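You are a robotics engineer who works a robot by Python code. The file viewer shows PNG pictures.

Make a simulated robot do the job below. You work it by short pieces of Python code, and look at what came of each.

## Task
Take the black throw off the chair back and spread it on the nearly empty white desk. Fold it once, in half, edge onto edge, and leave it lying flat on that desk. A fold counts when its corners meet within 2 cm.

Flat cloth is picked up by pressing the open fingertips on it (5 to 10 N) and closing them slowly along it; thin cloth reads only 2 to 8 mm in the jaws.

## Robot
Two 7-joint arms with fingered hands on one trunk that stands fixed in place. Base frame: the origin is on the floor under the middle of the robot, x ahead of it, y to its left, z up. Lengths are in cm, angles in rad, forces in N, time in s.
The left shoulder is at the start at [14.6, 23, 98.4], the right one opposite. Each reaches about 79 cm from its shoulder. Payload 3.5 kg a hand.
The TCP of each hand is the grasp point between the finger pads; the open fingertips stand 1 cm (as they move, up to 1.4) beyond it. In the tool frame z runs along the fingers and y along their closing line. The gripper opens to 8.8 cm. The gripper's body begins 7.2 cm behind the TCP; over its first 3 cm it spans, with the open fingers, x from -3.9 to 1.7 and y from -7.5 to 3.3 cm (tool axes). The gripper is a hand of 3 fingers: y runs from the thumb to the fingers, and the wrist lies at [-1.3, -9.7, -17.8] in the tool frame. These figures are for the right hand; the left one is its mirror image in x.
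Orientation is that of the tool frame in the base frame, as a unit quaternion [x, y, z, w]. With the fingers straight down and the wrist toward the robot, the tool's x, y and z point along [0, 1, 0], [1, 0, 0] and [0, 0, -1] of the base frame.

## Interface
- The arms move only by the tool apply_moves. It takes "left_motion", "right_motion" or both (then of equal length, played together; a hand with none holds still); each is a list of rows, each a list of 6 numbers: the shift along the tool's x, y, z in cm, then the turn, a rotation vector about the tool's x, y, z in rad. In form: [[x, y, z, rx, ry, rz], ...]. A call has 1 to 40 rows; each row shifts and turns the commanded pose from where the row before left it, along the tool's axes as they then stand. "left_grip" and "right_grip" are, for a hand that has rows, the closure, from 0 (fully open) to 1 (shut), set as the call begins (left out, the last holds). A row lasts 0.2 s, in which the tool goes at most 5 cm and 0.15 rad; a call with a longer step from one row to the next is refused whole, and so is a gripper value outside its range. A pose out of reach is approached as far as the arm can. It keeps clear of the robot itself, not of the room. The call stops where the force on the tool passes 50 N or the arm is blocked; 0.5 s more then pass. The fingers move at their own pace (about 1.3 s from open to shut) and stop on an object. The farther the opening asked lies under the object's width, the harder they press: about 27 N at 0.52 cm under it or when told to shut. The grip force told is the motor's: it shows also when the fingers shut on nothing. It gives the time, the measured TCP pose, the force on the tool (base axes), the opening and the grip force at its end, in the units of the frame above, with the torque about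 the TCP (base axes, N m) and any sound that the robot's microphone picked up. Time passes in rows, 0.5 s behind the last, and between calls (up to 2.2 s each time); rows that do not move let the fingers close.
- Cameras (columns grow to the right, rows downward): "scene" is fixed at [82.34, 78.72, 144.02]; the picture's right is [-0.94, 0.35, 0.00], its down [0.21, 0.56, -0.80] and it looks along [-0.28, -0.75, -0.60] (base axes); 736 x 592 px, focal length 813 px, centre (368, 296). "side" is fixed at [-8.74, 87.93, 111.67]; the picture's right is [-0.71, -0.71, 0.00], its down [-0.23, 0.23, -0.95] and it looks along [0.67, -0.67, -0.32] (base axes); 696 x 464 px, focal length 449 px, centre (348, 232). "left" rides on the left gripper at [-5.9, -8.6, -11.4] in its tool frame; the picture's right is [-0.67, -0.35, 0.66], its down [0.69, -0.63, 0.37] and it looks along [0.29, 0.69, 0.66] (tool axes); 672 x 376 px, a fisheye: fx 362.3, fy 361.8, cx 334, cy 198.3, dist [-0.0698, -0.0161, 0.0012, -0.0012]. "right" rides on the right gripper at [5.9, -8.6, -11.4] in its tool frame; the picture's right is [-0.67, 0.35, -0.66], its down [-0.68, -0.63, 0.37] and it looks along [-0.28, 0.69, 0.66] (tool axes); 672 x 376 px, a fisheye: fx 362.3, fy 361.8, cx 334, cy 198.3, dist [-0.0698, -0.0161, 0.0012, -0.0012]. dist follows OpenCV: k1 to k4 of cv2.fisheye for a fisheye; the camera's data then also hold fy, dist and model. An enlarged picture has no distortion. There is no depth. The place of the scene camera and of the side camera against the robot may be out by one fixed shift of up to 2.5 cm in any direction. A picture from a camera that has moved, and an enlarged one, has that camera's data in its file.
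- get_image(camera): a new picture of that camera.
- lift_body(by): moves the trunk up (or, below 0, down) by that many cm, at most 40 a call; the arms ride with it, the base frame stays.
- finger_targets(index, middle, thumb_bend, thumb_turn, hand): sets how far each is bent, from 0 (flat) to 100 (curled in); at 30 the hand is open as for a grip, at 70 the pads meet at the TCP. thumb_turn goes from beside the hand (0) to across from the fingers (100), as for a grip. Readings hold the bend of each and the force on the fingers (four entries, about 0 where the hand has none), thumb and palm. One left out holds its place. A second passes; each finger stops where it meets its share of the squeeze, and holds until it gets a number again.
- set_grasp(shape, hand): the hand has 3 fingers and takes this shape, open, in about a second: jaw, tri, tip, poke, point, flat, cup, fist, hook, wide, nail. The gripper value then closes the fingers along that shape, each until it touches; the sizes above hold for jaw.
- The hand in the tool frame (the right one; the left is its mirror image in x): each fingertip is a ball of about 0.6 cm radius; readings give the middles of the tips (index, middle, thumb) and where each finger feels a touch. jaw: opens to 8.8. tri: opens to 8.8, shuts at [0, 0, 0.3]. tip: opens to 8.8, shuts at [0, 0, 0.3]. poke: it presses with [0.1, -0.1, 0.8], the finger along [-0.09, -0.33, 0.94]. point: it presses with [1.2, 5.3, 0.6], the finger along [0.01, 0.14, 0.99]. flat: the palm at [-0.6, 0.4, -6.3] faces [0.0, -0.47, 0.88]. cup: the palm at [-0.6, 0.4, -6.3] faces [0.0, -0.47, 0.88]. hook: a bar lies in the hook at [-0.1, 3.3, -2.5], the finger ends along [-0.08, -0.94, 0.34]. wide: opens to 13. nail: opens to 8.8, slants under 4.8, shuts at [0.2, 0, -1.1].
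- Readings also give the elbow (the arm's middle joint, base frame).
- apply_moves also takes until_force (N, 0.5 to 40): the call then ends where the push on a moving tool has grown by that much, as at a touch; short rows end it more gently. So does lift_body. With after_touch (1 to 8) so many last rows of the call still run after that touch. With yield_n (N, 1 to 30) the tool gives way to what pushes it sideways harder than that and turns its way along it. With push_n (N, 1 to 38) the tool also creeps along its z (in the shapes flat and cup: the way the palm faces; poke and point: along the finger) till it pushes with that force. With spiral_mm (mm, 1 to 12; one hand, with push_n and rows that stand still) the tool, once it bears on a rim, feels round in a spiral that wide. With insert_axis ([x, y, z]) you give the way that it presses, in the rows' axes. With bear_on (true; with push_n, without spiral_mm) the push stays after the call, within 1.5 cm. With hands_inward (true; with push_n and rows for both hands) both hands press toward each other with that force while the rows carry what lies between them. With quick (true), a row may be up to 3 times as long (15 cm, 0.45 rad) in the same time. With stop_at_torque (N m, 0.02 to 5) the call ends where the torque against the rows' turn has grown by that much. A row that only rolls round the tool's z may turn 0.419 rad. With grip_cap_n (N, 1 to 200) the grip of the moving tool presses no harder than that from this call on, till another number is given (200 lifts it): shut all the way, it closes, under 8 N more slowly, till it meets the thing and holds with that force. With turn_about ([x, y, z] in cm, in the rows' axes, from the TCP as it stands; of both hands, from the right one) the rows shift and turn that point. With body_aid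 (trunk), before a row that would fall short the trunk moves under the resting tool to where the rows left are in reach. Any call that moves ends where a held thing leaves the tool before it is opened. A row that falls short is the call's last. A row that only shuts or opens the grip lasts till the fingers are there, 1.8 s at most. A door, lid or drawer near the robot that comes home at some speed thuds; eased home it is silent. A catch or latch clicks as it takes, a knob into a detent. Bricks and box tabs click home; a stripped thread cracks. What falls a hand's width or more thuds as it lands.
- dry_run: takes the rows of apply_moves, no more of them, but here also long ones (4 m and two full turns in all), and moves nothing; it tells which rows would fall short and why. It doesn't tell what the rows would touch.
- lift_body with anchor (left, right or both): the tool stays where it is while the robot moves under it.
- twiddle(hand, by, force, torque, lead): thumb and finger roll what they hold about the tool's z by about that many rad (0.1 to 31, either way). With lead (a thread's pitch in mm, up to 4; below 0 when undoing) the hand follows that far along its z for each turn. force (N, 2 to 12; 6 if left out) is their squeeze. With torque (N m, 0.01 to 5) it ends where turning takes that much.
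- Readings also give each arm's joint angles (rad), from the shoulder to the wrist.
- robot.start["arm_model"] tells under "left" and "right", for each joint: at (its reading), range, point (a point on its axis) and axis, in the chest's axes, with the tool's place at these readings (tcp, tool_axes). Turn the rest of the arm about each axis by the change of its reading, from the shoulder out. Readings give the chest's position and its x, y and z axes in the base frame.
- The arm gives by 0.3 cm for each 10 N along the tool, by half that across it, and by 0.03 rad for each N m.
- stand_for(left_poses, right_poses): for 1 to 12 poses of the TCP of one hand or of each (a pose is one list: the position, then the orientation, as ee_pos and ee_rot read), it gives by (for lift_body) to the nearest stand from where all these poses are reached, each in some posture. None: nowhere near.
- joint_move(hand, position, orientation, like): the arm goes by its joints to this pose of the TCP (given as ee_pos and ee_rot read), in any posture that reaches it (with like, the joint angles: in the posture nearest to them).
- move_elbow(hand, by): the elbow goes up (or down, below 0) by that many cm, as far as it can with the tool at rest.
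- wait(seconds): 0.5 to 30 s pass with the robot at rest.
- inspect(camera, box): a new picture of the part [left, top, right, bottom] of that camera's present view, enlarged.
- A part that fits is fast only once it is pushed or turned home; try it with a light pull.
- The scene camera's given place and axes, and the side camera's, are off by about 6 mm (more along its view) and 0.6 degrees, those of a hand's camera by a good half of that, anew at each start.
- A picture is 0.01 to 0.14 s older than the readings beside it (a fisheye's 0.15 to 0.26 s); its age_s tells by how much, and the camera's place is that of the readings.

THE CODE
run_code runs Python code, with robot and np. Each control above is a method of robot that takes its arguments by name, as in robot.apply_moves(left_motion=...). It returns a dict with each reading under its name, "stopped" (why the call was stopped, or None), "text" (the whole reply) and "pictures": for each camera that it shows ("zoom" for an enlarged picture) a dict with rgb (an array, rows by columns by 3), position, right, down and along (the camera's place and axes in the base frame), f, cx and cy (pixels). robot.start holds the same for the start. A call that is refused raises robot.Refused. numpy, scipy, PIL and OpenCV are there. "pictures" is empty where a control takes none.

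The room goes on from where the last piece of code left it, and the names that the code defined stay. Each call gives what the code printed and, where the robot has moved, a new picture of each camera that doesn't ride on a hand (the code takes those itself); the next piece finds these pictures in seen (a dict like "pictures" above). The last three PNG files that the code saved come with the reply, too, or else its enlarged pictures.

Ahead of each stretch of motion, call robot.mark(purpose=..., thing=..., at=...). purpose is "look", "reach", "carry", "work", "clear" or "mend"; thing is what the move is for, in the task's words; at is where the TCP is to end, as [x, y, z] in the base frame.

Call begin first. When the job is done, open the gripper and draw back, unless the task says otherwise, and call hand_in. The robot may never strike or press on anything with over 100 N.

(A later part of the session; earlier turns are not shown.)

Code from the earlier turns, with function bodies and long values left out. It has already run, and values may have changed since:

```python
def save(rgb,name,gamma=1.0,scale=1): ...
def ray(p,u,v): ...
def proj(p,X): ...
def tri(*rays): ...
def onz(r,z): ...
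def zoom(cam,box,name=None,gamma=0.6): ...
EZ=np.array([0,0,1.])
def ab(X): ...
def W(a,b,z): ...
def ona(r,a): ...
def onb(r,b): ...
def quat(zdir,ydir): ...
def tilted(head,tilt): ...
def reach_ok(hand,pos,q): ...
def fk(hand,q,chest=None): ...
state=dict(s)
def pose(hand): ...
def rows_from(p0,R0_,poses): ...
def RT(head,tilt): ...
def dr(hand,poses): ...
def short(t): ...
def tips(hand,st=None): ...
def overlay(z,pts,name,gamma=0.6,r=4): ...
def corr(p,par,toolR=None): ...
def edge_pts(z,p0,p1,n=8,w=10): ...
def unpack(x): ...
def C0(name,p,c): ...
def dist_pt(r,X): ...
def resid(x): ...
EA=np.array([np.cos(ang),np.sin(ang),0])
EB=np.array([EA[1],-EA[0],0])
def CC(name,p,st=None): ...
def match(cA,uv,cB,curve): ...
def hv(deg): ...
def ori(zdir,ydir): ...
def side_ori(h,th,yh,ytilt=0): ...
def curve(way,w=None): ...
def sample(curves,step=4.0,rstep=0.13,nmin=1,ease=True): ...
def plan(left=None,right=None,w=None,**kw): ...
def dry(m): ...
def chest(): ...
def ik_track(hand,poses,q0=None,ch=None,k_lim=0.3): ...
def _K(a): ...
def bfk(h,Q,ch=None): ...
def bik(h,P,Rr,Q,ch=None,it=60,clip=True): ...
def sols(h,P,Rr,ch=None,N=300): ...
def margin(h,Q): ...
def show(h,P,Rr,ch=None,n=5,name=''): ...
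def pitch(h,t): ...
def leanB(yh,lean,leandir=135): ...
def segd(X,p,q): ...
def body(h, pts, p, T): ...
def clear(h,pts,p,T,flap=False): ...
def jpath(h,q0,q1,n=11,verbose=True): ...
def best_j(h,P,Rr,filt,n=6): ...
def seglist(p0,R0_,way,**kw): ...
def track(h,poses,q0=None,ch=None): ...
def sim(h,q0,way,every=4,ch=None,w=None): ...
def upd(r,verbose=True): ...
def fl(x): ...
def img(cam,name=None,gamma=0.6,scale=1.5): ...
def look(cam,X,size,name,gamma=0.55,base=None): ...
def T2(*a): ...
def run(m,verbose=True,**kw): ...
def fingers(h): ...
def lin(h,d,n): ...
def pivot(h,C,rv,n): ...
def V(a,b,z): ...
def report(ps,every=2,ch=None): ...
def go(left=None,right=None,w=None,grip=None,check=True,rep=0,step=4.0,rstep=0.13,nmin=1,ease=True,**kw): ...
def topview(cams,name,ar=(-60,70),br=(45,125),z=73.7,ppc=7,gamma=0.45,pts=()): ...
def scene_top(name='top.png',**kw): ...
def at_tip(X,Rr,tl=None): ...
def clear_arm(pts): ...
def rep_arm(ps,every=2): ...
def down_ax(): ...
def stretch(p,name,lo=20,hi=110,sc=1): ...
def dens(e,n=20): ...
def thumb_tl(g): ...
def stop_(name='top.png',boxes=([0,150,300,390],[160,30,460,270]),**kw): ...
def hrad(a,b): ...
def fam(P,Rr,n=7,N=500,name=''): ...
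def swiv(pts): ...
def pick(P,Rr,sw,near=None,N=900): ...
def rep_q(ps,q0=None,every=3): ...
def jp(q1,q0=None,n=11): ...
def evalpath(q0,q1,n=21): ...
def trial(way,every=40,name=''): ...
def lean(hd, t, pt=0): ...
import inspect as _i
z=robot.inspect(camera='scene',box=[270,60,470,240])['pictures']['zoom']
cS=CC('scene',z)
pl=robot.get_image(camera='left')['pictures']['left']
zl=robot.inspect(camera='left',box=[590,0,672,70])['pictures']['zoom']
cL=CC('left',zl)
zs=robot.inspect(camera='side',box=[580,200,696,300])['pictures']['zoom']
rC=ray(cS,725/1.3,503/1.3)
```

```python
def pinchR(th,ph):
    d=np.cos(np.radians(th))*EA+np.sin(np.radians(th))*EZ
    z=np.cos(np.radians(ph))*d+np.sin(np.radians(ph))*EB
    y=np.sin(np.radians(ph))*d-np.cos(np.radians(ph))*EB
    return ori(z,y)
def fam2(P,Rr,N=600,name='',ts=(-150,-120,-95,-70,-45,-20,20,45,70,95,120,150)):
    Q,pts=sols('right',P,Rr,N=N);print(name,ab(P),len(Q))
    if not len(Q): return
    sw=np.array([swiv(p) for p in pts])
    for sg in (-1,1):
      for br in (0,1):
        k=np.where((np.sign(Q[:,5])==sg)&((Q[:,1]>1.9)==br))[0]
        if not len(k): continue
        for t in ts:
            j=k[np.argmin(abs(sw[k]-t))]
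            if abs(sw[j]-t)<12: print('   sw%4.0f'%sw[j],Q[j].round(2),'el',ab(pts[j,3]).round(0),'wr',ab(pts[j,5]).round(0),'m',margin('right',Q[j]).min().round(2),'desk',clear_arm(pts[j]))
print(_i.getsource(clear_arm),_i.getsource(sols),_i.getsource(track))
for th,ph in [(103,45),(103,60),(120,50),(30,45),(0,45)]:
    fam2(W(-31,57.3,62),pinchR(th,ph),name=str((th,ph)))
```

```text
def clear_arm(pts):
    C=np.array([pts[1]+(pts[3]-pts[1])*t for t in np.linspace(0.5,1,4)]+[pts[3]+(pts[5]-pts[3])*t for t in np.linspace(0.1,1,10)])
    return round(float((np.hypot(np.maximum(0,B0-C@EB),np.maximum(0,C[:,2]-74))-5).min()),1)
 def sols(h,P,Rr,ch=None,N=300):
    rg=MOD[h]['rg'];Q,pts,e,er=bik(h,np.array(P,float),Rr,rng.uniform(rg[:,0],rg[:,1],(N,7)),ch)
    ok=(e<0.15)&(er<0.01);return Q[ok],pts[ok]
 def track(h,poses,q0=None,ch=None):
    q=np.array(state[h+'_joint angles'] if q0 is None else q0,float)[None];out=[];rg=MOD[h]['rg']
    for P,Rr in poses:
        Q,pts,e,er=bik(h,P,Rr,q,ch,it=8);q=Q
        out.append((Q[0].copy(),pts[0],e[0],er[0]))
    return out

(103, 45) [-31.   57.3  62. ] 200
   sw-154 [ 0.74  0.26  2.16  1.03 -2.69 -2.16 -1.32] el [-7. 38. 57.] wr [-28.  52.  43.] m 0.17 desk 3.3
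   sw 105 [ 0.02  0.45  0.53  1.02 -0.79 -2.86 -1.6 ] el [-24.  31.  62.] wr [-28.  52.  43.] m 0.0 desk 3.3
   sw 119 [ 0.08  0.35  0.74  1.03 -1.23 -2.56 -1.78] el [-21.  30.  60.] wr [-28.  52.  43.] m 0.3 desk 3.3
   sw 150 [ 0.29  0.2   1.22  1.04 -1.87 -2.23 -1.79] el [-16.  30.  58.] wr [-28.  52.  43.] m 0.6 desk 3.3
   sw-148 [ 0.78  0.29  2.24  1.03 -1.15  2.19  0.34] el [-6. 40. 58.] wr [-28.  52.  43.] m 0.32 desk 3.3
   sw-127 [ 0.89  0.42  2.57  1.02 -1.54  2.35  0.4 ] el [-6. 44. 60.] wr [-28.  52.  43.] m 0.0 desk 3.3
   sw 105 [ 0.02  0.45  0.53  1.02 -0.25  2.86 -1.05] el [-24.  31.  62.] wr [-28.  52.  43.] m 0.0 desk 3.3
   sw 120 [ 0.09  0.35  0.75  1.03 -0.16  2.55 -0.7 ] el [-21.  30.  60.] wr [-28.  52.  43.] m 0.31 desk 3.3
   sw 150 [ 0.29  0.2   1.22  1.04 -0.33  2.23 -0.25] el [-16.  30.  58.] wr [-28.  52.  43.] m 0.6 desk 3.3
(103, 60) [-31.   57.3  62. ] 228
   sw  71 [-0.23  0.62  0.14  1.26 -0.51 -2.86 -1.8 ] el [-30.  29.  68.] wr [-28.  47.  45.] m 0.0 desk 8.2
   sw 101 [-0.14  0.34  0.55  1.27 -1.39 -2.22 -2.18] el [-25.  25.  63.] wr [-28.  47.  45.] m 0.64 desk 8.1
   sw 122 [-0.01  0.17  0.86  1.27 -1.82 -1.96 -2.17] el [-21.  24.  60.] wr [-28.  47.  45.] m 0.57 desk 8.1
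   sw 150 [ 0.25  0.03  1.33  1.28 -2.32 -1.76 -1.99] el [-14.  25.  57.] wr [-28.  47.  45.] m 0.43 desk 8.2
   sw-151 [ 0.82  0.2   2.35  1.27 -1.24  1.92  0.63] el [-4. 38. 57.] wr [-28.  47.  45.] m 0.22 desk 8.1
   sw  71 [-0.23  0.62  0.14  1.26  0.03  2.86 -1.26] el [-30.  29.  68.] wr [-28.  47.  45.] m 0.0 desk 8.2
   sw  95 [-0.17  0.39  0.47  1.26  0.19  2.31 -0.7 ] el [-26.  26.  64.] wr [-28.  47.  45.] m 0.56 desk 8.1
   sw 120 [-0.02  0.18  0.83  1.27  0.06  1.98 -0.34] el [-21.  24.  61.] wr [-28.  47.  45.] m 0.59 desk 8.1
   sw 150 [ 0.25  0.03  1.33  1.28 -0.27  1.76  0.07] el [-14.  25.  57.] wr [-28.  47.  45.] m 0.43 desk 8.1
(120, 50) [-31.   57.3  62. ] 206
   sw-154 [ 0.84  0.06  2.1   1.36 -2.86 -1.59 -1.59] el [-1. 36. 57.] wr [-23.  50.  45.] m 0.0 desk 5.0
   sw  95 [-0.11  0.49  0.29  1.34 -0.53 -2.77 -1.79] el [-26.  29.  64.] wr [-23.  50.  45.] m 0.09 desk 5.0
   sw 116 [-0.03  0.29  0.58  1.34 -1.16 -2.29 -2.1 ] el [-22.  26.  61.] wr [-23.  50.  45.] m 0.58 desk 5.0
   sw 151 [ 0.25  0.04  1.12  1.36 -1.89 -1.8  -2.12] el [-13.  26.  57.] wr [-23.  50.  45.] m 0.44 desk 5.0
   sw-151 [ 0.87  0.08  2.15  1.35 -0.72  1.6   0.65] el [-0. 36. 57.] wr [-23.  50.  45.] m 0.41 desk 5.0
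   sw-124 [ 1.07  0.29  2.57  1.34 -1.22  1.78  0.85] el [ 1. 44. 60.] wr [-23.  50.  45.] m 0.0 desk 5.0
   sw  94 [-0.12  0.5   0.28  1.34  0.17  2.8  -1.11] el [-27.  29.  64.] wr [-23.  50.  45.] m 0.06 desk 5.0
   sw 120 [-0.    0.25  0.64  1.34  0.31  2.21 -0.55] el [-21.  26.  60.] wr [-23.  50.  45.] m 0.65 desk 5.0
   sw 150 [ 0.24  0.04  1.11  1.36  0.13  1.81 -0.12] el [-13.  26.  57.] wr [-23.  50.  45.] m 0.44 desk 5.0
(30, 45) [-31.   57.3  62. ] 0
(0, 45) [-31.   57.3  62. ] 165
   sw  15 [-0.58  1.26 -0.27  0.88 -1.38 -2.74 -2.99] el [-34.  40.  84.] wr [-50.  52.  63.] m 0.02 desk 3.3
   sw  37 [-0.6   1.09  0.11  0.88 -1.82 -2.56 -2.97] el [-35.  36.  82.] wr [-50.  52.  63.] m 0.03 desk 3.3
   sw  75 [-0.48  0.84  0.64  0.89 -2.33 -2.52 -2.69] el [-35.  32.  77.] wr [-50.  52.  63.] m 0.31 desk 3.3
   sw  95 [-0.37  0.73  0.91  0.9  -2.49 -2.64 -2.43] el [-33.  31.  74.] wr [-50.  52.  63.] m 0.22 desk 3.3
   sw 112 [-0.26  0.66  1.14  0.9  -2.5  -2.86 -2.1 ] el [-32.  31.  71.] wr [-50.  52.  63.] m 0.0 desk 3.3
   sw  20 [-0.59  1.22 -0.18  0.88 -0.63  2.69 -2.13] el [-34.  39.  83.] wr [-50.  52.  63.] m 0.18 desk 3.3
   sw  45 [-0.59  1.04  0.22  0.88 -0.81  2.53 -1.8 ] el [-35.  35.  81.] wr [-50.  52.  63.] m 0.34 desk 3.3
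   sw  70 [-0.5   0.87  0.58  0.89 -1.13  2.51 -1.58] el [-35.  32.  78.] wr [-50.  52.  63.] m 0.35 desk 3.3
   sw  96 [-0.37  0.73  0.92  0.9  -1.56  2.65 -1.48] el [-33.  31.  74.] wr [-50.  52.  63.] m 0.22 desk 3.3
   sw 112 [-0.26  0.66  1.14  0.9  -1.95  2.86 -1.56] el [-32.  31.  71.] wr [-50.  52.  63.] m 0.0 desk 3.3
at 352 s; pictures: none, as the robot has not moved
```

```python
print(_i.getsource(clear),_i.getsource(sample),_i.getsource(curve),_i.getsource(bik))
Rp=pinchR(103,60);Pp=W(-31,57.3,62)
def pathfrom(P0,R0,way,**kw): 
    return {'right':sample([curve([(P0,R0)]+way,kw.pop('w',None))],**kw)[0]}
for q0 in ([-0.14,0.34,0.55,1.27,-1.39,-2.22,-2.18],[-0.17,0.39,0.47,1.26,0.19,2.31,-0.7]):
    ps=pathfrom(Pp,Rp,[(W(-35,48,70),pitch(-55,100)),(W(-40,52,86),pitch(-62,70)),(W(-44,72,90),pitch(-72,45)),(W(-45.5,88,77),pitch(-80,31))],step=4,rstep=0.13)
    rep_q(ps,q0=q0,every=2);print()
```

```text
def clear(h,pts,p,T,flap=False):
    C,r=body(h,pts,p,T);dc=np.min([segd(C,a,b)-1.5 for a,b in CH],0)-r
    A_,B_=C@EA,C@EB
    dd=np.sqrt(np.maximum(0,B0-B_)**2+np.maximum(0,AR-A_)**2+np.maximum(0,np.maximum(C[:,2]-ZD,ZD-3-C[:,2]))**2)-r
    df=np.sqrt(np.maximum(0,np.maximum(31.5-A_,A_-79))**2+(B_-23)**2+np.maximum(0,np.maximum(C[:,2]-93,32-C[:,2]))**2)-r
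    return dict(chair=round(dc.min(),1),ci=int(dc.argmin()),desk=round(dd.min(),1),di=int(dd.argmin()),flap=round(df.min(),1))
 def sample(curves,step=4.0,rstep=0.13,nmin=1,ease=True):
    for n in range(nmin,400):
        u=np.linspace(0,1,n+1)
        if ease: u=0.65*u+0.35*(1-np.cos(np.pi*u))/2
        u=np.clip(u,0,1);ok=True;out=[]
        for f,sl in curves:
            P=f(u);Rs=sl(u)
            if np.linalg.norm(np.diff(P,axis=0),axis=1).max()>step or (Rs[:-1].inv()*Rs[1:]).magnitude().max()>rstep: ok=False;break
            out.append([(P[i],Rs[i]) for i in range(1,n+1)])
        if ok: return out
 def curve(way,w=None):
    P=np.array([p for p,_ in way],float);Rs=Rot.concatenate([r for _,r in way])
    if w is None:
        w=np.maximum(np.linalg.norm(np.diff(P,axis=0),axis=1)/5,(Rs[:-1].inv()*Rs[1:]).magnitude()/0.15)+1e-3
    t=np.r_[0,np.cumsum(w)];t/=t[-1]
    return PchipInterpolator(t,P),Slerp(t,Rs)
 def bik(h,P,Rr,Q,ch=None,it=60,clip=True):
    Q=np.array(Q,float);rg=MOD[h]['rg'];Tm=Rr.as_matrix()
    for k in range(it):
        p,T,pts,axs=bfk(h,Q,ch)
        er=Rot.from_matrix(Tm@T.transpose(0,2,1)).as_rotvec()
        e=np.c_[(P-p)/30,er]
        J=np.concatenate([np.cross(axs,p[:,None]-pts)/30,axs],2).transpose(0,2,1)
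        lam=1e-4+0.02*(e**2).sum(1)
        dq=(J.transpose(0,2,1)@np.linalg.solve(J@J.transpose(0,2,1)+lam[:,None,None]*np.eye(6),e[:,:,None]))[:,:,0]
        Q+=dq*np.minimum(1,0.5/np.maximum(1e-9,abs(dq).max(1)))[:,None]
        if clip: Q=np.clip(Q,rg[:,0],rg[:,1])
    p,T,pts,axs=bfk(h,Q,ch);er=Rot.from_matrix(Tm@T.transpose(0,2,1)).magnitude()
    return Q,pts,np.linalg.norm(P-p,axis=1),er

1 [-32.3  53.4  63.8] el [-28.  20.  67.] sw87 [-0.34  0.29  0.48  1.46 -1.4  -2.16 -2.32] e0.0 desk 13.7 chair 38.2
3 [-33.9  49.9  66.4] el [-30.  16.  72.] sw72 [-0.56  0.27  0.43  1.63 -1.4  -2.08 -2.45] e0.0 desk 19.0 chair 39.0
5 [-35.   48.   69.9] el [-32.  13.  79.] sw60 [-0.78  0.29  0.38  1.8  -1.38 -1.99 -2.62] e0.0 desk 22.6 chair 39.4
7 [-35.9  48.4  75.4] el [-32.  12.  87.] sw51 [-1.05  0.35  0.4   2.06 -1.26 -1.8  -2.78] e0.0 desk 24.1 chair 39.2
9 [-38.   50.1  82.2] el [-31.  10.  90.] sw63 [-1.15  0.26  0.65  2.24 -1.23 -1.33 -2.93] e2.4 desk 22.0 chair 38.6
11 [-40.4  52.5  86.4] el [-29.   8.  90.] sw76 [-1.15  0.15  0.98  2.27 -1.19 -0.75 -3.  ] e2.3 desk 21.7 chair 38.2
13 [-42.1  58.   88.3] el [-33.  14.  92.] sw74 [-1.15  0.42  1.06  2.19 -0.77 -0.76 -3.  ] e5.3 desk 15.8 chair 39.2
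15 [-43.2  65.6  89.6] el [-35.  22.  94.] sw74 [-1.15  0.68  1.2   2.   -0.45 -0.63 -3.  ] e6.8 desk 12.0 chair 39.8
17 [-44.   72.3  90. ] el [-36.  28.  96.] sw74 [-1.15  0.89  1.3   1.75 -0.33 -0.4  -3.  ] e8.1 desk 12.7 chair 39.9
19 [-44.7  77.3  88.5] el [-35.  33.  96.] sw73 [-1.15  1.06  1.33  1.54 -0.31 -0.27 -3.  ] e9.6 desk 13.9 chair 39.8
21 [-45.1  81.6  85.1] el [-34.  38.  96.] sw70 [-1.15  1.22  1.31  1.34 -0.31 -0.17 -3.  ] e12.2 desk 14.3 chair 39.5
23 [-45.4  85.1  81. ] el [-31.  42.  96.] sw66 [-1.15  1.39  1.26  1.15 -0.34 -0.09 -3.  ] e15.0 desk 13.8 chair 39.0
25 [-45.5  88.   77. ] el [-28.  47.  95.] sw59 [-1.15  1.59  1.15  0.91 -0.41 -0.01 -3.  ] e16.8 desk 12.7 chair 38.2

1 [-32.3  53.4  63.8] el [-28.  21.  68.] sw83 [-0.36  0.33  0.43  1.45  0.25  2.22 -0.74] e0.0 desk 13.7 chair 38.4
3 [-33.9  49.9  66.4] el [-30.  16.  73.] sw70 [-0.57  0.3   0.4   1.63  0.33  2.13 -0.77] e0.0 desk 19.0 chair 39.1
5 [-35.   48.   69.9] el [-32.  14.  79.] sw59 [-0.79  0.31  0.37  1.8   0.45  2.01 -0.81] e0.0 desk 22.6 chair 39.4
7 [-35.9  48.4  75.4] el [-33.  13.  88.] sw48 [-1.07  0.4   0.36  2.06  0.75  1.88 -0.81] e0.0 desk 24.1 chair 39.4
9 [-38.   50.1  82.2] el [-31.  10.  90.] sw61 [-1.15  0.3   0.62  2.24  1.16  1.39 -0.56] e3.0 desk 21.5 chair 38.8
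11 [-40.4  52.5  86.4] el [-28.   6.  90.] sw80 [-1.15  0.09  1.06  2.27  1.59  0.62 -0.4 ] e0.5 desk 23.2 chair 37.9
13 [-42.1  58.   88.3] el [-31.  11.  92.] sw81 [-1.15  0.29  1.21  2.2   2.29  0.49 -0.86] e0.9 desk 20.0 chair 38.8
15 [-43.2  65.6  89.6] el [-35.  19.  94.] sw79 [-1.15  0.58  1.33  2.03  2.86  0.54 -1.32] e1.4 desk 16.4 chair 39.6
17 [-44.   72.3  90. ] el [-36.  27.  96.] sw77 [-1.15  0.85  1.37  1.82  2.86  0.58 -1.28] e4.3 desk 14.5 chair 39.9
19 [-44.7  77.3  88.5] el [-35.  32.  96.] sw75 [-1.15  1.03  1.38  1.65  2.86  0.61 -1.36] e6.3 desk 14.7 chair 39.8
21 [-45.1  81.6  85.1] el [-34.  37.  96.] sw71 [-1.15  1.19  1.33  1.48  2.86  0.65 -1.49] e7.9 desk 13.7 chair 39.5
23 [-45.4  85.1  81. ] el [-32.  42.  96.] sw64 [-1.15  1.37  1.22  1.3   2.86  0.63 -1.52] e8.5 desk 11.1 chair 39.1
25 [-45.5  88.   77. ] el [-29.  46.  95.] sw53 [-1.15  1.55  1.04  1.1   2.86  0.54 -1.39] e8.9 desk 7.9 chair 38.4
at 352 s; pictures: none, as the robot has not moved
```

```python
ts=(-70,-45,-20,0,20,45,70,95,120,150)
fam2(W(-45.5,88,76),pitch(-80,31),name='final',ts=ts)
fam2(W(-45.5,88,76),pitch(-65,38),name='final2',ts=ts)
fam2(W(-44,72,86),pitch(-70,60),name='mid',ts=ts)
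fam2(W(-41,56,80),pitch(-65,85),name='mid0',ts=ts)
```

```text
0.71 -0.77  0.88] el [-28.  46.  83.] wr [-36.  73.  86.] m 0.0 desk 5.7
   sw -70 [1.9  1.44 2.21 0.98 2.25 0.63 1.7 ] el [-12.  59.  91.] wr [-36.  73.  86.] m 0.36 desk 7.2
   sw -46 [2.27 1.56 2.24 0.97 2.22 0.45 1.41] el [-14.  57.  95.] wr [-36.  73.  86.] m 0.33 desk 7.2
   sw -18 [2.91 1.7  2.05 0.94 2.43 0.26 0.87] el [-18.  54.  98.] wr [-36.  73.  86.] m 0.05 desk 7.2
   sw  46 [-1.15  1.58  0.91  0.96 -2.45  0.43 -1.64] el [-29.  47.  95.] wr [-36.  73.  86.] m 0.0 desk 7.3
   sw  69 [-0.78  1.46  0.92  0.98 -2.54  0.6  -2.02] el [-31.  45.  91.] wr [-36.  73.  86.] m 0.32 desk 7.3
   sw  84 [-0.58  1.38  0.97  0.99 -2.64  0.7  -2.23] el [-31.  45.  88.] wr [-36.  73.  86.] m 0.22 desk 7.3
   sw 113 [-0.22  1.26  1.12  1.01 -2.86  0.88 -2.62] el [-31.  45.  82.] wr [-36.  73.  86.] m 0.0 desk 5.1
   sw -50 [-0.92  2.27 -0.9   0.97  2.22  0.41  1.53] el [-15.  56.  94.] wr [-36.  73.  86.] m 0.23 desk 7.2
   sw -24 [-0.31  2.16 -1.08  1.    2.39  0.24  1.01] el [-18.  54.  97.] wr [-36.  73.  86.] m 0.4 desk 7.2
   sw  -5 [ 0.33  2.12 -1.42  1.02  2.86  0.16  0.27] el [-21.  52.  98.] wr [-36.  73.  86.] m 0.0 desk 7.2
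   sw  23 [ 1.37  2.15 -2.01  1.01 -2.56  0.22 -1.08] el [-24.  49.  97.] wr [-36.  73.  86.] m 0.3 desk 7.3
   sw  43 [ 1.89  2.23 -2.2   0.98 -2.42  0.34 -1.59] el [-27.  48.  95.] wr [-36.  73.  86.] m 0.34 desk 7.3
   sw  69 [ 2.35  2.34 -2.23  0.96 -2.49  0.51 -2.05] el [-28.  46.  91.] wr [-36.  73.  86.] m 0.22 desk 7.3
   sw  96 [ 2.73  2.46 -2.13  0.94 -2.67  0.68 -2.42] el [-29.  45.  86.] wr [-36.  73.  86.] m 0.1 desk 7.3
   sw 116 [ 2.97  2.53 -2.03  0.93 -2.83  0.77 -2.66] el [-28.  46.  83.] wr [-36.  73.  86.] m 0.0 desk 5.7
final2 [-45.5  88.   76. ] 466
   sw -70 [ 1.72  1.51  2.38  0.96 -0.18 -0.98 -1.36] el [-15.  58.  89.] wr [-40.  70.  84.] m 0.19 desk 5.0
   sw -43 [ 2.17  1.68  2.37  0.94 -0.44 -0.84 -1.68] el [-17.  56.  94.] wr [-40.  70.  84.] m 0.19 desk 5.0
   sw -21 [ 2.97  1.79  1.94  0.9  -0.64 -0.67 -1.96] el [-20.  53.  96.] wr [-40.  70.  84.] m 0.0 desk 5.0
   sw  45 [-1.05  1.5   0.77  0.96 -0.49 -0.18  2.85] el [-30.  45.  94.] wr [-40.  70.  84.] m 0.1 desk 5.0
   sw  69 [-0.76  1.37  0.88  0.98  0.56 -0.18  1.43] el [-32.  43.  90.] wr [-40.  70.  84.] m 0.39 desk 5.0
   sw  94 [-0.48  1.25  1.03  0.99  0.96 -0.36  0.73] el [-33.  42.  85.] wr [-40.  70.  84.] m 0.67 desk 5.0
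   sw 120 [-0.2   1.15  1.21  1.    0.98 -0.56  0.4 ] el [-31.  43.  80.] wr [-40.  70.  84.] m 0.95 desk 3.3
   sw 151 [ 0.14  1.09  1.45  1.01  0.88 -0.78  0.09] el [-28.  46.  75.] wr [-40.  70.  84.] m 0.97 desk 0.8
   sw -49 [-1.05  2.18 -0.77  0.96 -0.36 -0.81 -1.64] el [-18.  55.  93.] wr [-40.  70.  84.] m 0.1 desk 5.0
   sw -20 [-0.    2.07 -1.35  1.01 -0.63 -0.64 -1.99] el [-21.  53.  96.] wr [-40.  70.  84.] m 0.5 desk 5.0
   sw  -0 [ 0.98  2.08 -2.03  1.   -0.82 -0.52 -2.21] el [-23.  51.  97.] wr [-40.  70.  84.] m 0.48 desk 5.0
   sw  14 [ 1.49  2.14 -2.3   0.97 -0.94 -0.41 -2.38] el [-25.  49.  96.] wr [-40.  70.  84.] m 0.26 desk 5.0
   sw  45 [ 2.08  2.3  -2.39  0.94 -1.04 -0.16 -2.9 ] el [-28.  46.  94.] wr [-40.  70.  84.] m 0.1 desk 5.0
   sw  68 [ 2.38  2.42 -2.3   0.92  0.64 -0.07  1.29] el [-30.  44.  90.] wr [-40.  70.  84.] m 0.15 desk 5.0
   sw  99 [ 2.73  2.55 -2.1   0.91  1.19 -0.3   0.36] el [-30.  43.  85.] wr [-40.  70.  84.] m 0.02 desk 5.0
   sw -73 [1.68 1.5  2.37 0.96 2.46 0.99 1.28] el [-15.  58.  89.] wr [-40.  70.  84.] m 0.2 desk 5.0
   sw -45 [2.12 1.66 2.38 0.94 2.28 0.85 1.04] el [-17.  56.  93.] wr [-40.  70.  84.] m 0.18 desk 5.0
   sw -21 [2.97 1.79 1.94 0.9  2.16 0.67 0.83] el [-20.  53.  96.] wr [-40.  70.  84.] m 0.0 desk 5.0
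   sw  46 [-1.04  1.5   0.77  0.96  2.59  0.18 -0.42] el [-30.  45.  94.] wr [-40.  70.  84.] m 0.11 desk 5.0
   sw  71 [-0.75  1.36  0.89  0.98 -2.62  0.19 -1.89] el [-32.  43.  89.] wr [-40.  70.  84.] m 0.25 desk 5.0
   sw  95 [-0.47  1.24  1.04  0.99 -2.36  0.36 -2.61] el [-33.  42.  84.] wr [-40.  70.  84.] m 0.39 desk 5.0
   sw 118 [-0.22  1.16  1.2   1.   -2.43  0.54 -3.  ] el [-32.  43.  80.] wr [-40.  70.  84.] m 0.0 desk 3.4
   sw 154 [ 0.18  1.08  1.47  1.01 -2.69  0.81  2.78] el [-27.  46.  75.] wr [-40.  70.  84.] m 0.17 desk 0.6
   sw -45 [-0.95  2.16 -0.8   0.97  2.34  0.78  1.04] el [-18.  55.  94.] wr [-40.  70.  84.] m 0.2 desk 5.0
   sw -20 [-0.01  2.07 -1.34  1.01  2.18  0.65  0.82] el [-21.  53.  96.] wr [-40.  70.  84.] m 0.5 desk 5.0
   sw   1 [ 1.02  2.08 -2.05  1.    2.05  0.51  0.66] el [-23.  51.  97.] wr [-40.  70.  84.] m 0.48 desk 5.0
   sw  20 [ 1.63  2.17 -2.35  0.97  1.98  0.37  0.5 ] el [-26.  48.  96.] wr [-40.  70.  84.] m 0.21 desk 5.0
   sw  43 [ 2.06  2.29 -2.39  0.94  2.01  0.18  0.19] el [-28.  46.  94.] wr [-40.  70.  84.] m 0.17 desk 5.0
   sw  69 [ 2.4   2.42 -2.29  0.92 -2.42  0.08 -2.03] el [-30.  44.  90.] wr [-40.  70.  84.] m 0.14 desk 5.0
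   sw  93 [ 2.67  2.53 -2.15  0.91 -2.07  0.25 -2.84] el [-30.  43.  86.] wr [-40.  70.  84.] m 0.04 desk 5.0
mid [-44.  72.  86.] 346
   sw -70 [ 2.17  1.38  1.92  1.81  0.53 -1.79 -1.34] el [-10.  59.  95.] wr [-37.  53.  86.] m 0.65 desk 9.2
   sw -42 [ 2.97  1.45  1.54  1.8   0.28 -1.71 -1.78] el [-14.  54. 104.] wr [-37.  53.  86.] m 0.0 desk 9.2
   sw  70 [-1.15  0.81  1.15  1.86 -0.29 -0.77  2.49] el [-36.  26.  95.] wr [-37.  53.  86.] m 0.0 desk 9.2
   sw  95 [-0.81  0.69  1.29  1.87 -0.06 -0.62  1.84] el [-36.  24.  85.] wr [-37.  53.  86.] m 0.34 desk 9.2
   sw 118 [-0.49  0.62  1.44  1.87  0.31 -0.61  1.15] el [-35.  26.  77.] wr [-37.  53.  86.] m 0.64 desk 9.2
   sw 149 [-0.05  0.61  1.66  1.87  0.72 -0.8   0.41] el [-29.  33.  68.] wr [-37.  53.  86.] m 0.64 desk 8.8
   sw -66 [-0.84  2.46 -1.28  1.87  0.48 -1.7  -1.44] el [-10.  56.  96.] wr [-37.  53.  86.] m 0.11 desk 9.2
   sw -45 [-0.27  2.42 -1.55  1.87  0.28 -1.65 -1.75] el [-12.  53. 102.] wr [-37.  53.  86.] m 0.15 desk 9.2
   sw -22 [ 0.35  2.46 -1.86  1.87  0.05 -1.53 -2.1 ] el [-17.  48. 107.] wr [-37.  53.  86.] m 0.11 desk 9.2
   sw   0 [ 0.85  2.57 -2.04  1.85 -0.16 -1.35 -2.45] el [-21.  42. 108.] wr [-37.  53.  86.] m 0.0 desk 9.2
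   sw -69 [2.19 1.39 1.91 1.81 2.55 1.79 0.68] el [-10.  58.  95.] wr [-37.  53.  86.] m 0.31 desk 9.2
   sw -46 [2.85 1.45 1.6  1.8  2.4  1.73 0.37] el [-13.  55. 102.] wr [-37.  53.  86.] m 0.12 desk 9.2
   sw  70 [-1.15  0.81  1.15  1.86  2.45  0.78 -1.06] el [-36.  26.  95.] wr [-37.  53.  86.] m 0.0 desk 9.2
   sw  95 [-0.81  0.69  1.29  1.87  2.76  0.62 -1.63] el [-36.  24.  85.] wr [-37.  53.  86.] m 0.1 desk 9.2
   sw 156 [ 0.03  0.62  1.71  1.87 -2.82  0.85  3.  ] el [-28.  34.  66.] wr [-37.  53.  86.] m 0.0 desk 8.5
   sw -68 [-0.88  2.47 -1.26  1.87  2.6   1.7   0.69] el [-10.  57.  95.] wr [-37.  53.  86.] m 0.1 desk 9.2
   sw -45 [-0.26  2.42 -1.56  1.87  2.42  1.65  0.39] el [-12.  53. 102.] wr [-37.  53.  86.] m 0.15 desk 9.2
   sw -18 [ 0.45  2.47 -1.9   1.87  2.27  1.5   0.1 ] el [-18.  47. 107.] wr [-37.  53.  86.] m 0.09 desk 9.2
   sw   0 [ 0.86  2.57 -2.04  1.85  2.22  1.35 -0.08] el [-21.  42. 108.] wr [-36.  53.  86.] m 0.0 desk 9.1
mid0 [-41.  56.  80.] 183
   sw  52 [-1.15  0.58  0.59  2.05 -0.89 -1.67 -2.95] el [-35.  18.  92.] wr [-36.  38.  72.] m 0.0 desk 16.7
   sw 122 [-0.37 -0.03  1.37  2.08 -2.17 -0.4  -3.  ] el [-24.  12.  68.] wr [-36.  38.  72.] m 0.0 desk 16.8
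   sw 151 [ 0.08 -0.02  1.81  2.08  2.39 -0.39 -1.46] el [-17.  20.  60.] wr [-36.  38.  72.] m 0.38 desk 16.8
   sw  52 [-1.15  0.59  0.58  2.05  1.25  1.68 -0.82] el [-35.  18.  92.] wr [-36.  38.  72.] m 0.0 desk 16.7
   sw  73 [-0.97  0.34  0.76  2.06  1.24  1.27 -0.7 ] el [-33.  13.  86.] wr [-36.  38.  72.] m 0.18 desk 16.8
   sw  96 [-0.71  0.12  1.02  2.07  1.16  0.83 -0.52] el [-29.  11.  77.] wr [-36.  38.  72.] m 0.44 desk 16.8
   sw 119 [-0.4  -0.02  1.33  2.08  0.84  0.43 -0.14] el [-24.  12.  68.] wr [-36.  38.  72.] m 0.38 desk 16.8
   sw 150 [ 0.06 -0.02  1.8   2.08 -0.9   0.37  1.46] el [-17.  20.  60.] wr [-36.  38.  72.] m 0.38 desk 16.8
at 352 s; pictures: none, as the robot has not moved
```

```python
z=robot.inspect(camera='scene',box=[40,130,430,330])['pictures']['zoom'];cS=CC('scene',z);stretch(z,'z1.png',0,90,1.5)
zl=robot.inspect(camera='left',box=[500,0,640,110])['pictures']['zoom'];cL=CC('left',zl);stretch(zl,'l.png',0,110,1.4)
z2=robot.inspect(camera='scene',box=[230,130,430,260])['pictures']['zoom'];cS2=CC('scene',z2);stretch(z2,'z2.png',0,90,1.3)
print(z['rgb'].shape,zl['rgb'].shape,z2['rgb'].shape)
```

```text
(592, 736, 3) (672, 672, 3) (592, 736, 3)
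at 352 s; pictures: z1.png, l.png, z2.png
```

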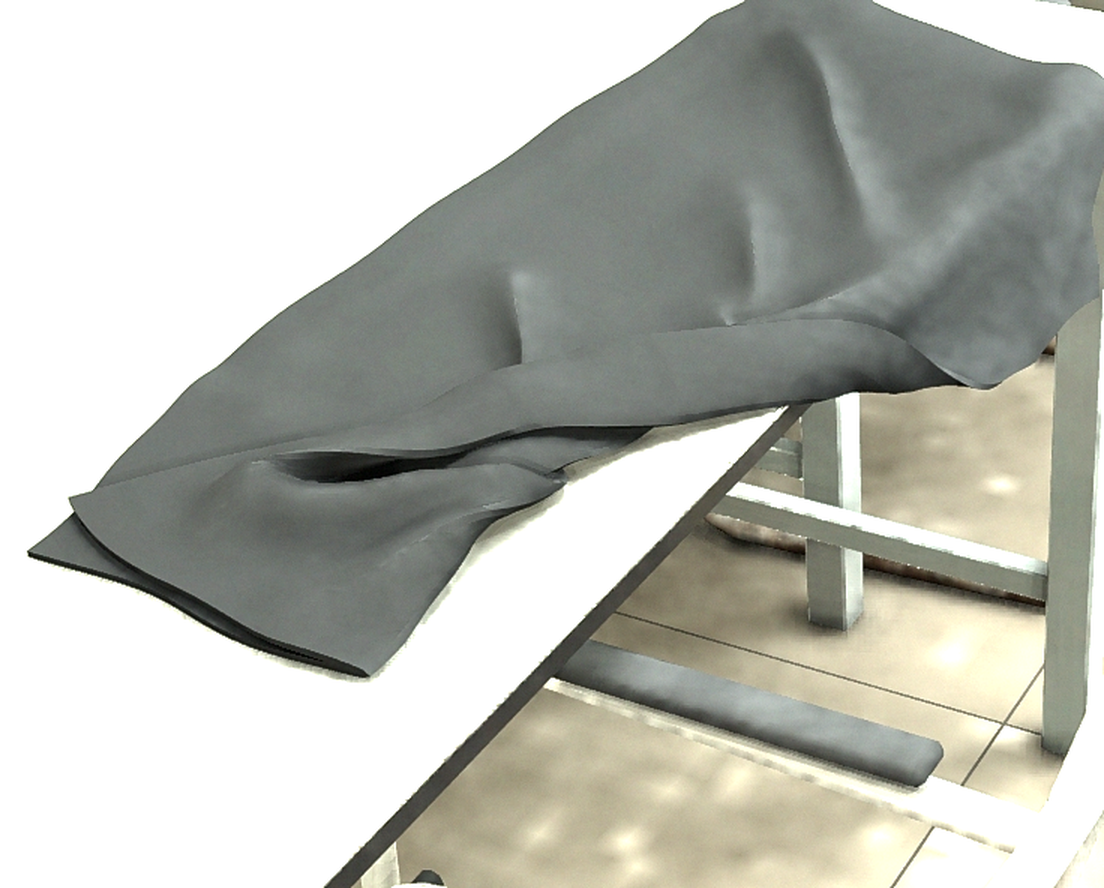

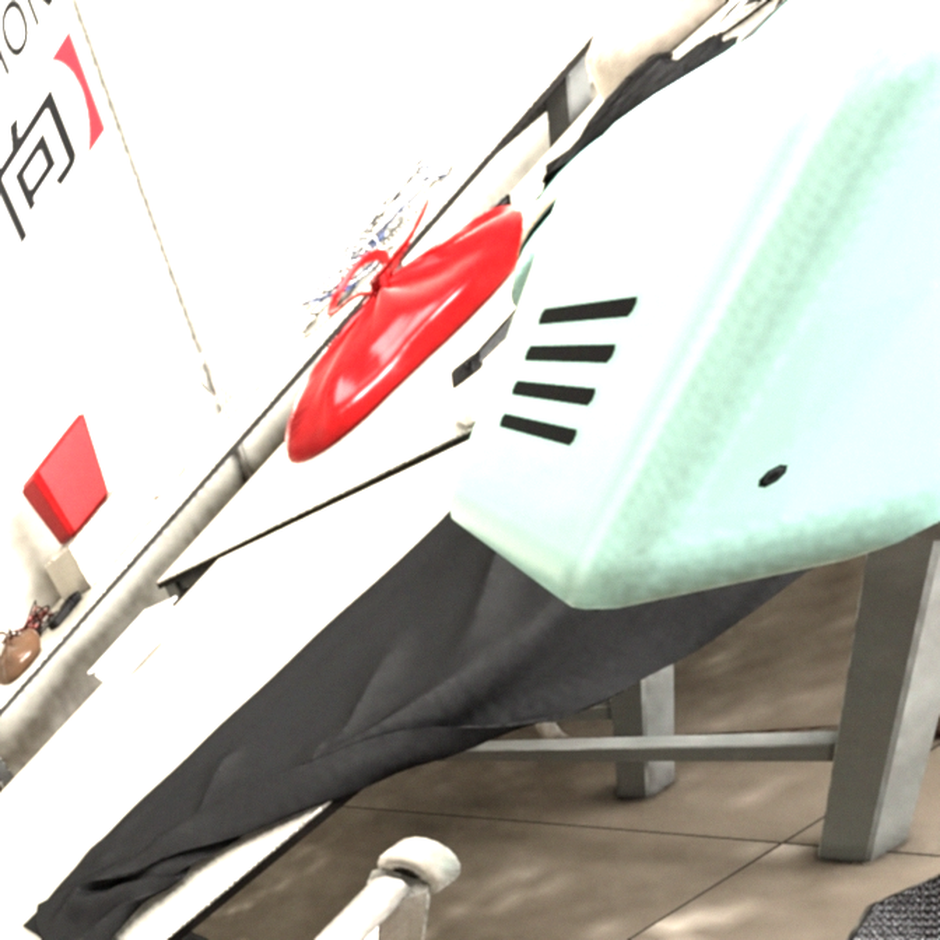

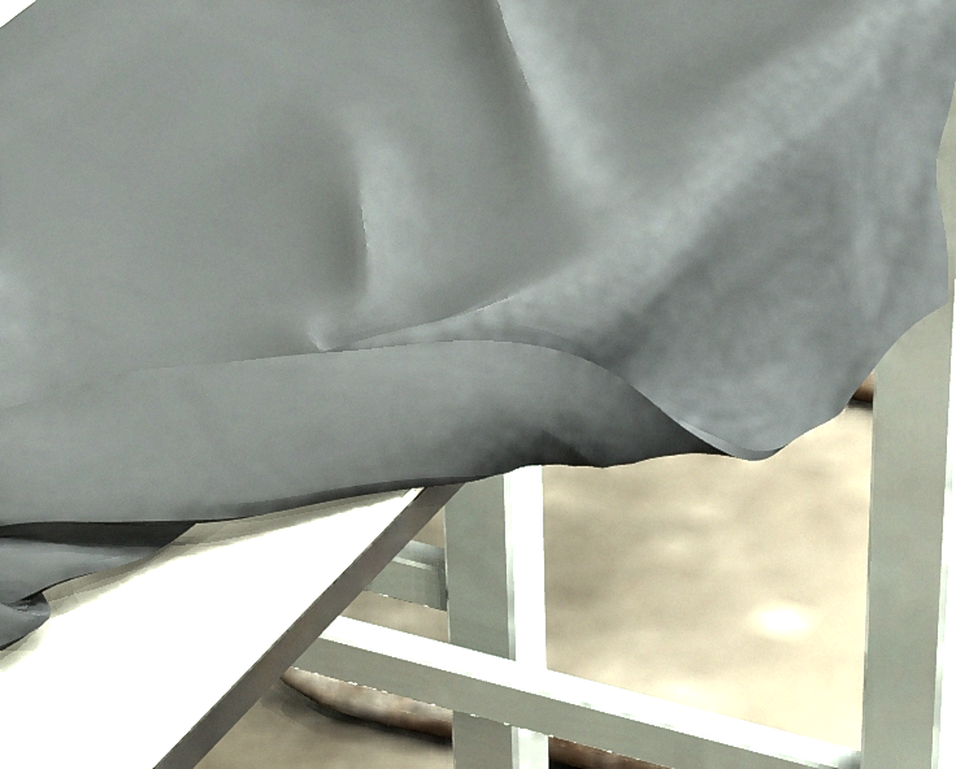

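```python
eS=[(325,350),(400,344),(470,340),(560,348),(620,378),(690,430),(755,458),(840,412),(890,350)]
eL=dens([(270,775),(330,752),(380,735),(430,727),(490,727),(530,722),(570,707),(640,677),(720,636),(800,575)]) if False else None
pl_=np.array([(270,775),(330,752),(380,735),(430,727),(490,727),(530,722),(570,707),(640,677),(720,636),(800,575)],float)
t=np.linspace(0,len(pl_)-1,300);eL=np.c_[np.interp(t,np.arange(len(pl_)),pl_[:,0]),np.interp(t,np.arange(len(pl_)),pl_[:,1])]
for uv in eS:
    rs=ray(cS2,uv[0]/1.3,uv[1]/1.3);res=[T2(rs,ray(cL,u/1.4,v/1.4)) for u,v in eL];e=np.array([r[1][0] for r in res]);j=e.argmin()
    print(uv,res[j],eL[j].round(0),'| z75',ab(onz(rs,75)),'z72',ab(onz(rs,72)))
# check with a known feature: the ridge's end and the corner D
print(T2(ray(cS,73/1.5,496/1.5),ray(cL,40/1.4,905/1.4)))
for uv in [(28,553),(73,496),(200,463),(300,440),(400,416),(520,364),(620,340),(735,324)]:
    print(uv,ab(onz(ray(cS,uv[0]/1.5,uv[1]/1.5),73.7)),ab(onz(ray(cS,uv[0]/1.5,uv[1]/1.5),75.5)))
```

```text
(325, 350) (array([ 8.8, 64.9, 76.3]), [0.0, 0.0]) [301. 763.] | z75 [ 6.9 66.  75. ] z72 [ 2.2 68.8 72. ]
(400, 344) (array([ 7. , 62.9, 76. ]), [0.0, 0.0]) [331. 752.] | z75 [ 5.4 63.8 75. ] z72 [ 0.7 66.4 72. ]
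(470, 340) (array([ 6.4, 60.5, 76.4]), [0.0, 0.0]) [355. 743.] | z75 [ 4.1 61.6 75. ] z72 [-0.7 64.1 72. ]
(560, 348) (array([ 4.2, 58. , 75.6]), [0.01, 0.01]) [399. 732.] | z75 [ 3.3 58.4 75. ] z72 [-1.5 60.8 72. ]
(620, 378) (array([ 1.1, 57.1, 73. ]), [0.02, 0.02]) [443. 727.] | z75 [ 4.3 55.5 75. ] z72 [-0.4 57.8 72. ]
(690, 430) (array([-3.5, 56.3, 68.5]), [0.0, 0.0]) [505. 725.] | z75 [ 6.6 51.8 75. ] z72 [ 2.  53.9 72. ]
(755, 458) (array([-19.7,  60.6,  57.7]), [0.28, 0.28]) [630. 681.] | z75 [ 7.4 49.  75. ] z72 [ 2.8 50.9 72. ]
(840, 412) (array([ 2.2, 47.9, 74.3]), [0.0, 0.0]) [536. 720.] | z75 [ 3.3 47.5 75. ] z72 [-1.5 49.4 72. ]
(890, 350) (array([11.6, 42.5, 82.9]), [0.01, 0.01]) [476. 727.] | z75 [-1.5 47.5 75. ] z72 [-6.5 49.5 72. ]
(array([36.9, 90.8, 73.6]), [0.26, 0.26])
(28, 553) [42.  89.6 73.7] [43.8 87.4 75.5]
(73, 496) [36.7 91.2 73.7] [38.7 88.9 75.5]
(200, 463) [31.1 86.9 73.7] [33.2 84.8 75.5]
(300, 440) [26.8 83.3 73.7] [29.  81.2 75.5]
(400, 416) [22.2 79.6 73.7] [24.6 77.6 75.5]
(520, 364) [14.3 76.5 73.7] [16.8 74.6 75.5]
(620, 340) [ 9.3 72.4 73.7] [12.  70.7 75.5]
(735, 324) [ 4.7 67.  73.7] [ 7.5 65.3 75.5]
at 352 s; pictures: none, as the robot has not moved
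```

```python
for hd,pt_ in [(-103,-12),(-90,-10)]:
    Pm=W(8,61,75.3);Rm=pitch(hd,pt_)
    m,ps=plan(right=[(W(-20,78,86),pitch(-92,10)),(W(4,64,82),pitch(hd,pt_)),(Pm,Rm)],step=4)
    dry(m);q=rep_q(ps,every=3)
    ps2=pathfrom(Pm,Rm,[(W(4,68,84),pitch(-85,0)),(W(-1,82,83),pitch(-60,8)),(W(-3,91,76),pitch(-47,15))])
    rep_q(ps2,q0=q,every=3);print()
```

```text
21 rows: ['every row is in reach']
2 [-37.8  85.9  84.4] el [-27.  45.  98.] sw67 [ 1.79  2.34 -1.6   1.23  1.35 -1.08  1.5 ] e0.0 desk 18.2 chair 36.1
5 [-29.6  82.6  85.6] el [-28.  44.  99.] sw72 [ 1.75  2.39 -1.41  1.51  1.5  -1.44  1.73] e0.0 desk 20.5 chair 36.1
8 [-20.4  78.2  86. ] el [-27.  44. 100.] sw74 [ 1.68  2.37 -1.2   1.74  1.76 -1.8   2.05] e0.0 desk 22.1 chair 36.0
11 [-10.5  72.9  85.4] el [-25.  46. 101.] sw74 [ 1.53  2.29 -0.92  1.9   2.16 -2.15  2.51] e0.0 desk 23.2 chair 35.6
14 [-1.3 67.5 83.8] el [-22.  50. 101.] sw74 [ 1.24  2.16 -0.51  1.99  2.54 -2.39  3.  ] e0.0 desk 22.8 chair 30.6
17 [ 4.8 63.4 81.4] el [-18.  49. 105.] sw59 [ 0.67  2.28 -0.05  2.01  2.58 -2.05  3.  ] e0.0 desk 21.8 chair 24.5
20 [ 8.  61.  75.3] el [-13.  50. 107.] sw47 [ 0.34  2.4   0.11  2.1   2.44 -1.7   3.  ] e0.0 desk 15.9 chair 18.4
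2 [ 5.6 64.8 82.3] el [-16.  48. 107.] sw52 [ 0.57  2.39  0.01  2.02  2.44 -1.93  2.8 ] e0.0 desk 21.8 chair 24.4
5 [ 2.1 72.4 83.9] el [-20.  51. 101.] sw70 [ 0.89  2.14 -0.22  1.93  2.1  -2.03  2.45] e0.0 desk 22.1 chair 28.6
8 [-1.2 82.6 82.9] el [-21.  51.  99.] sw72 [ 1.18  2.08 -0.64  1.71  1.67 -1.52  1.76] e0.0 desk 19.9 chair 32.2
11 [-2.7 89.4 77.8] el [-20.  53.  96.] sw68 [ 1.15  2.   -0.8   1.52  1.42 -1.05  1.47] e0.0 desk 13.8 chair 31.4
12 [-3. 91. 76.] el [-20.  54.  95.] sw67 [ 1.13  1.96 -0.83  1.46  1.35 -0.94  1.41] e0.0 desk 11.7 chair 31.1

21 rows: ['every row is in reach']
2 [-37.8  85.9  84.4] el [-27.  45.  98.] sw67 [ 1.79  2.34 -1.6   1.23  1.35 -1.08  1.5 ] e0.0 desk 18.2 chair 36.1
5 [-29.6  82.6  85.6] el [-28.  44.  99.] sw72 [ 1.75  2.39 -1.41  1.51  1.5  -1.44  1.73] e0.0 desk 20.5 chair 36.1
8 [-20.4  78.2  86. ] el [-27.  44. 100.] sw74 [ 1.68  2.37 -1.2   1.74  1.76 -1.8   2.05] e0.0 desk 22.1 chair 36.0
11 [-10.5  72.9  85.4] el [-25.  46. 101.] sw74 [ 1.57  2.31 -0.96  1.93  2.1  -2.09  2.41] e0.0 desk 23.2 chair 35.7
14 [-1.3 67.5 83.8] el [-22.  49. 100.] sw75 [ 1.38  2.17 -0.64  2.04  2.42 -2.31  2.81] e0.0 desk 22.8 chair 31.0
17 [ 4.8 63.4 81.4] el [-20.  52.  99.] sw76 [ 0.88  2.04 -0.07  2.09  2.57 -2.37  3.  ] e0.2 desk 20.7 chair 24.9
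20 [ 8.  61.  75.3] el [-16.  52. 102.] sw61 [ 0.29  2.2   0.28  2.15  2.34 -1.93  3.  ] e0.0 desk 15.9 chair 18.9
2 [ 5.5 65.1 82.4] el [-18.  51. 102.] sw67 [ 0.56  2.17  0.16  2.03  2.44 -2.23  2.92] e0.0 desk 21.9 chair 24.8
5 [ 2.  72.9 83.8] el [-20.  54.  93.] sw93 [ 0.6   1.81  0.31  1.9   2.21 -2.58  2.7 ] e0.0 desk 14.7 chair 28.8
8 [-1.2 82.8 82.8] el [-13.  57.  77.] sw145 [ 0.98  1.18  0.51  1.69  1.35 -2.56  1.68] e0.0 desk -0.8 chair 32.2
11 [-2.7 89.4 77.8] el [-15.  56.  76.] sw141 [ 0.83  1.17  0.54  1.5   0.99 -1.85  1.12] e0.0 desk -1.0 chair 31.4
12 [-3. 91. 76.] el [-15.  56.  75.] sw140 [ 0.81  1.16  0.53  1.44  0.94 -1.69  1.01] e0.0 desk -1.4 chair 31.1
at 352 s; pictures: scene, side
```

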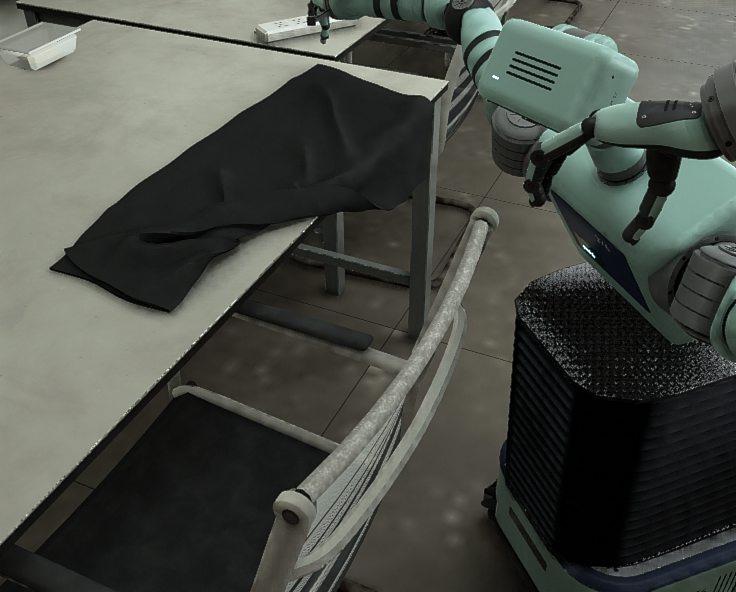

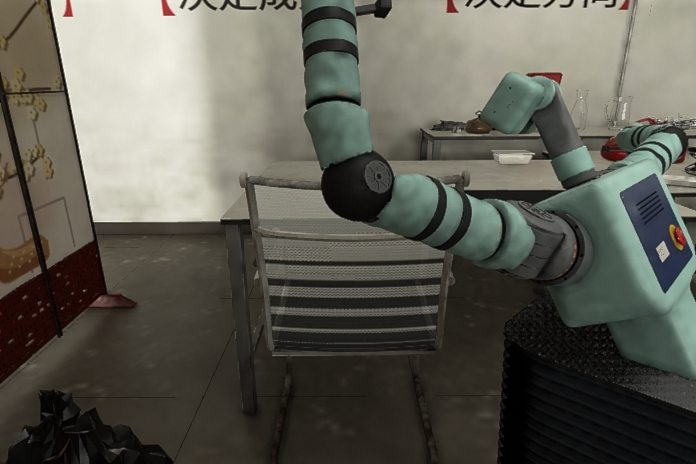

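```python
Rm=pitch(-100,-10)
robot.mark(purpose="reach",thing="middle of the black throw's near edge",at=fl(W(8,61,75.4)))
m,ps=plan(right=[(W(-20,78,86),pitch(-92,10)),(W(8,62,82),Rm)],step=4)
dry(m);rep_q(ps,every=3)
r=run(m,right_grip=0.25);fingers('right')
p=robot.get_image(camera='right')['pictures']['right']; stretch(p,'r.png',0,110,1.6);cR=CC('right',p)
z2=robot.inspect(camera='scene',box=[230,130,430,260])['pictures']['zoom'];cS2=CC('scene',z2);stretch(z2,'z2.png',0,90,1.3)
```

```text
18 rows: ['every row is in reach']
2 [-37.1  85.6  84.5] el [-27.  45.  98.] sw68 [ 1.78  2.35 -1.58  1.27  1.36 -1.11  1.52] e0.0 desk 18.4 chair 36.2
5 [-27.7  81.7  85.7] el [-27.  44.  99.] sw73 [ 1.74  2.39 -1.37  1.57  1.54 -1.52  1.79] e0.0 desk 20.9 chair 36.1
8 [-17.4  76.7  86. ] el [-26.  44. 100.] sw74 [ 1.65  2.36 -1.13  1.8   1.86 -1.91  2.17] e0.0 desk 22.5 chair 35.9
11 [-7.3 71.3 85.2] el [-24.  47. 101.] sw74 [ 1.46  2.25 -0.8   1.95  2.26 -2.24  2.66] e0.0 desk 23.2 chair 35.5
14 [ 1.4 66.2 83.7] el [-20.  50. 102.] sw69 [ 0.9   2.18 -0.19  2.    2.56 -2.33  3.  ] e0.1 desk 23.3 chair 28.4
17 [ 8. 62. 82.] el [-14.  49. 107.] sw53 [ 0.46  2.38  0.17  1.99  2.61 -2.    3.  ] e0.0 desk 22.3 chair 22.4
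stopped: None t 357.0
left [ 58.4  10.6 112.2] F [0.2, 0.1, -0.3] w 6.29 gf 0.1 q [ 2.45  1.71 -0.68  1.44  2.86 -2.21  0.77] elb [ 54.8 -14.5 100.4]
right [ 7.9 61.8 81.9] F [0.5, 0.8, 0.4] w 6.47 gf 0.0 q [ 0.52  2.4   0.1   2.02  2.6  -1.96  2.98] elb [-14.6  47.9 107.5]
["right joints allow a turn about the tool's z of: [0.175, -2.793]"]
right tips [array([ 5.2, 64.4, 81. ]), array([ 4.3, 63.2, 81. ]), array([11.1, 59.5, 82.4])] ff [0.0, 0.0, 0.0, 0.0, 0.0, 0.0] bend [40.0, 40.0, 41.0, 99.0]
at 357 s; pictures: scene, side, r.png, z2.png
```

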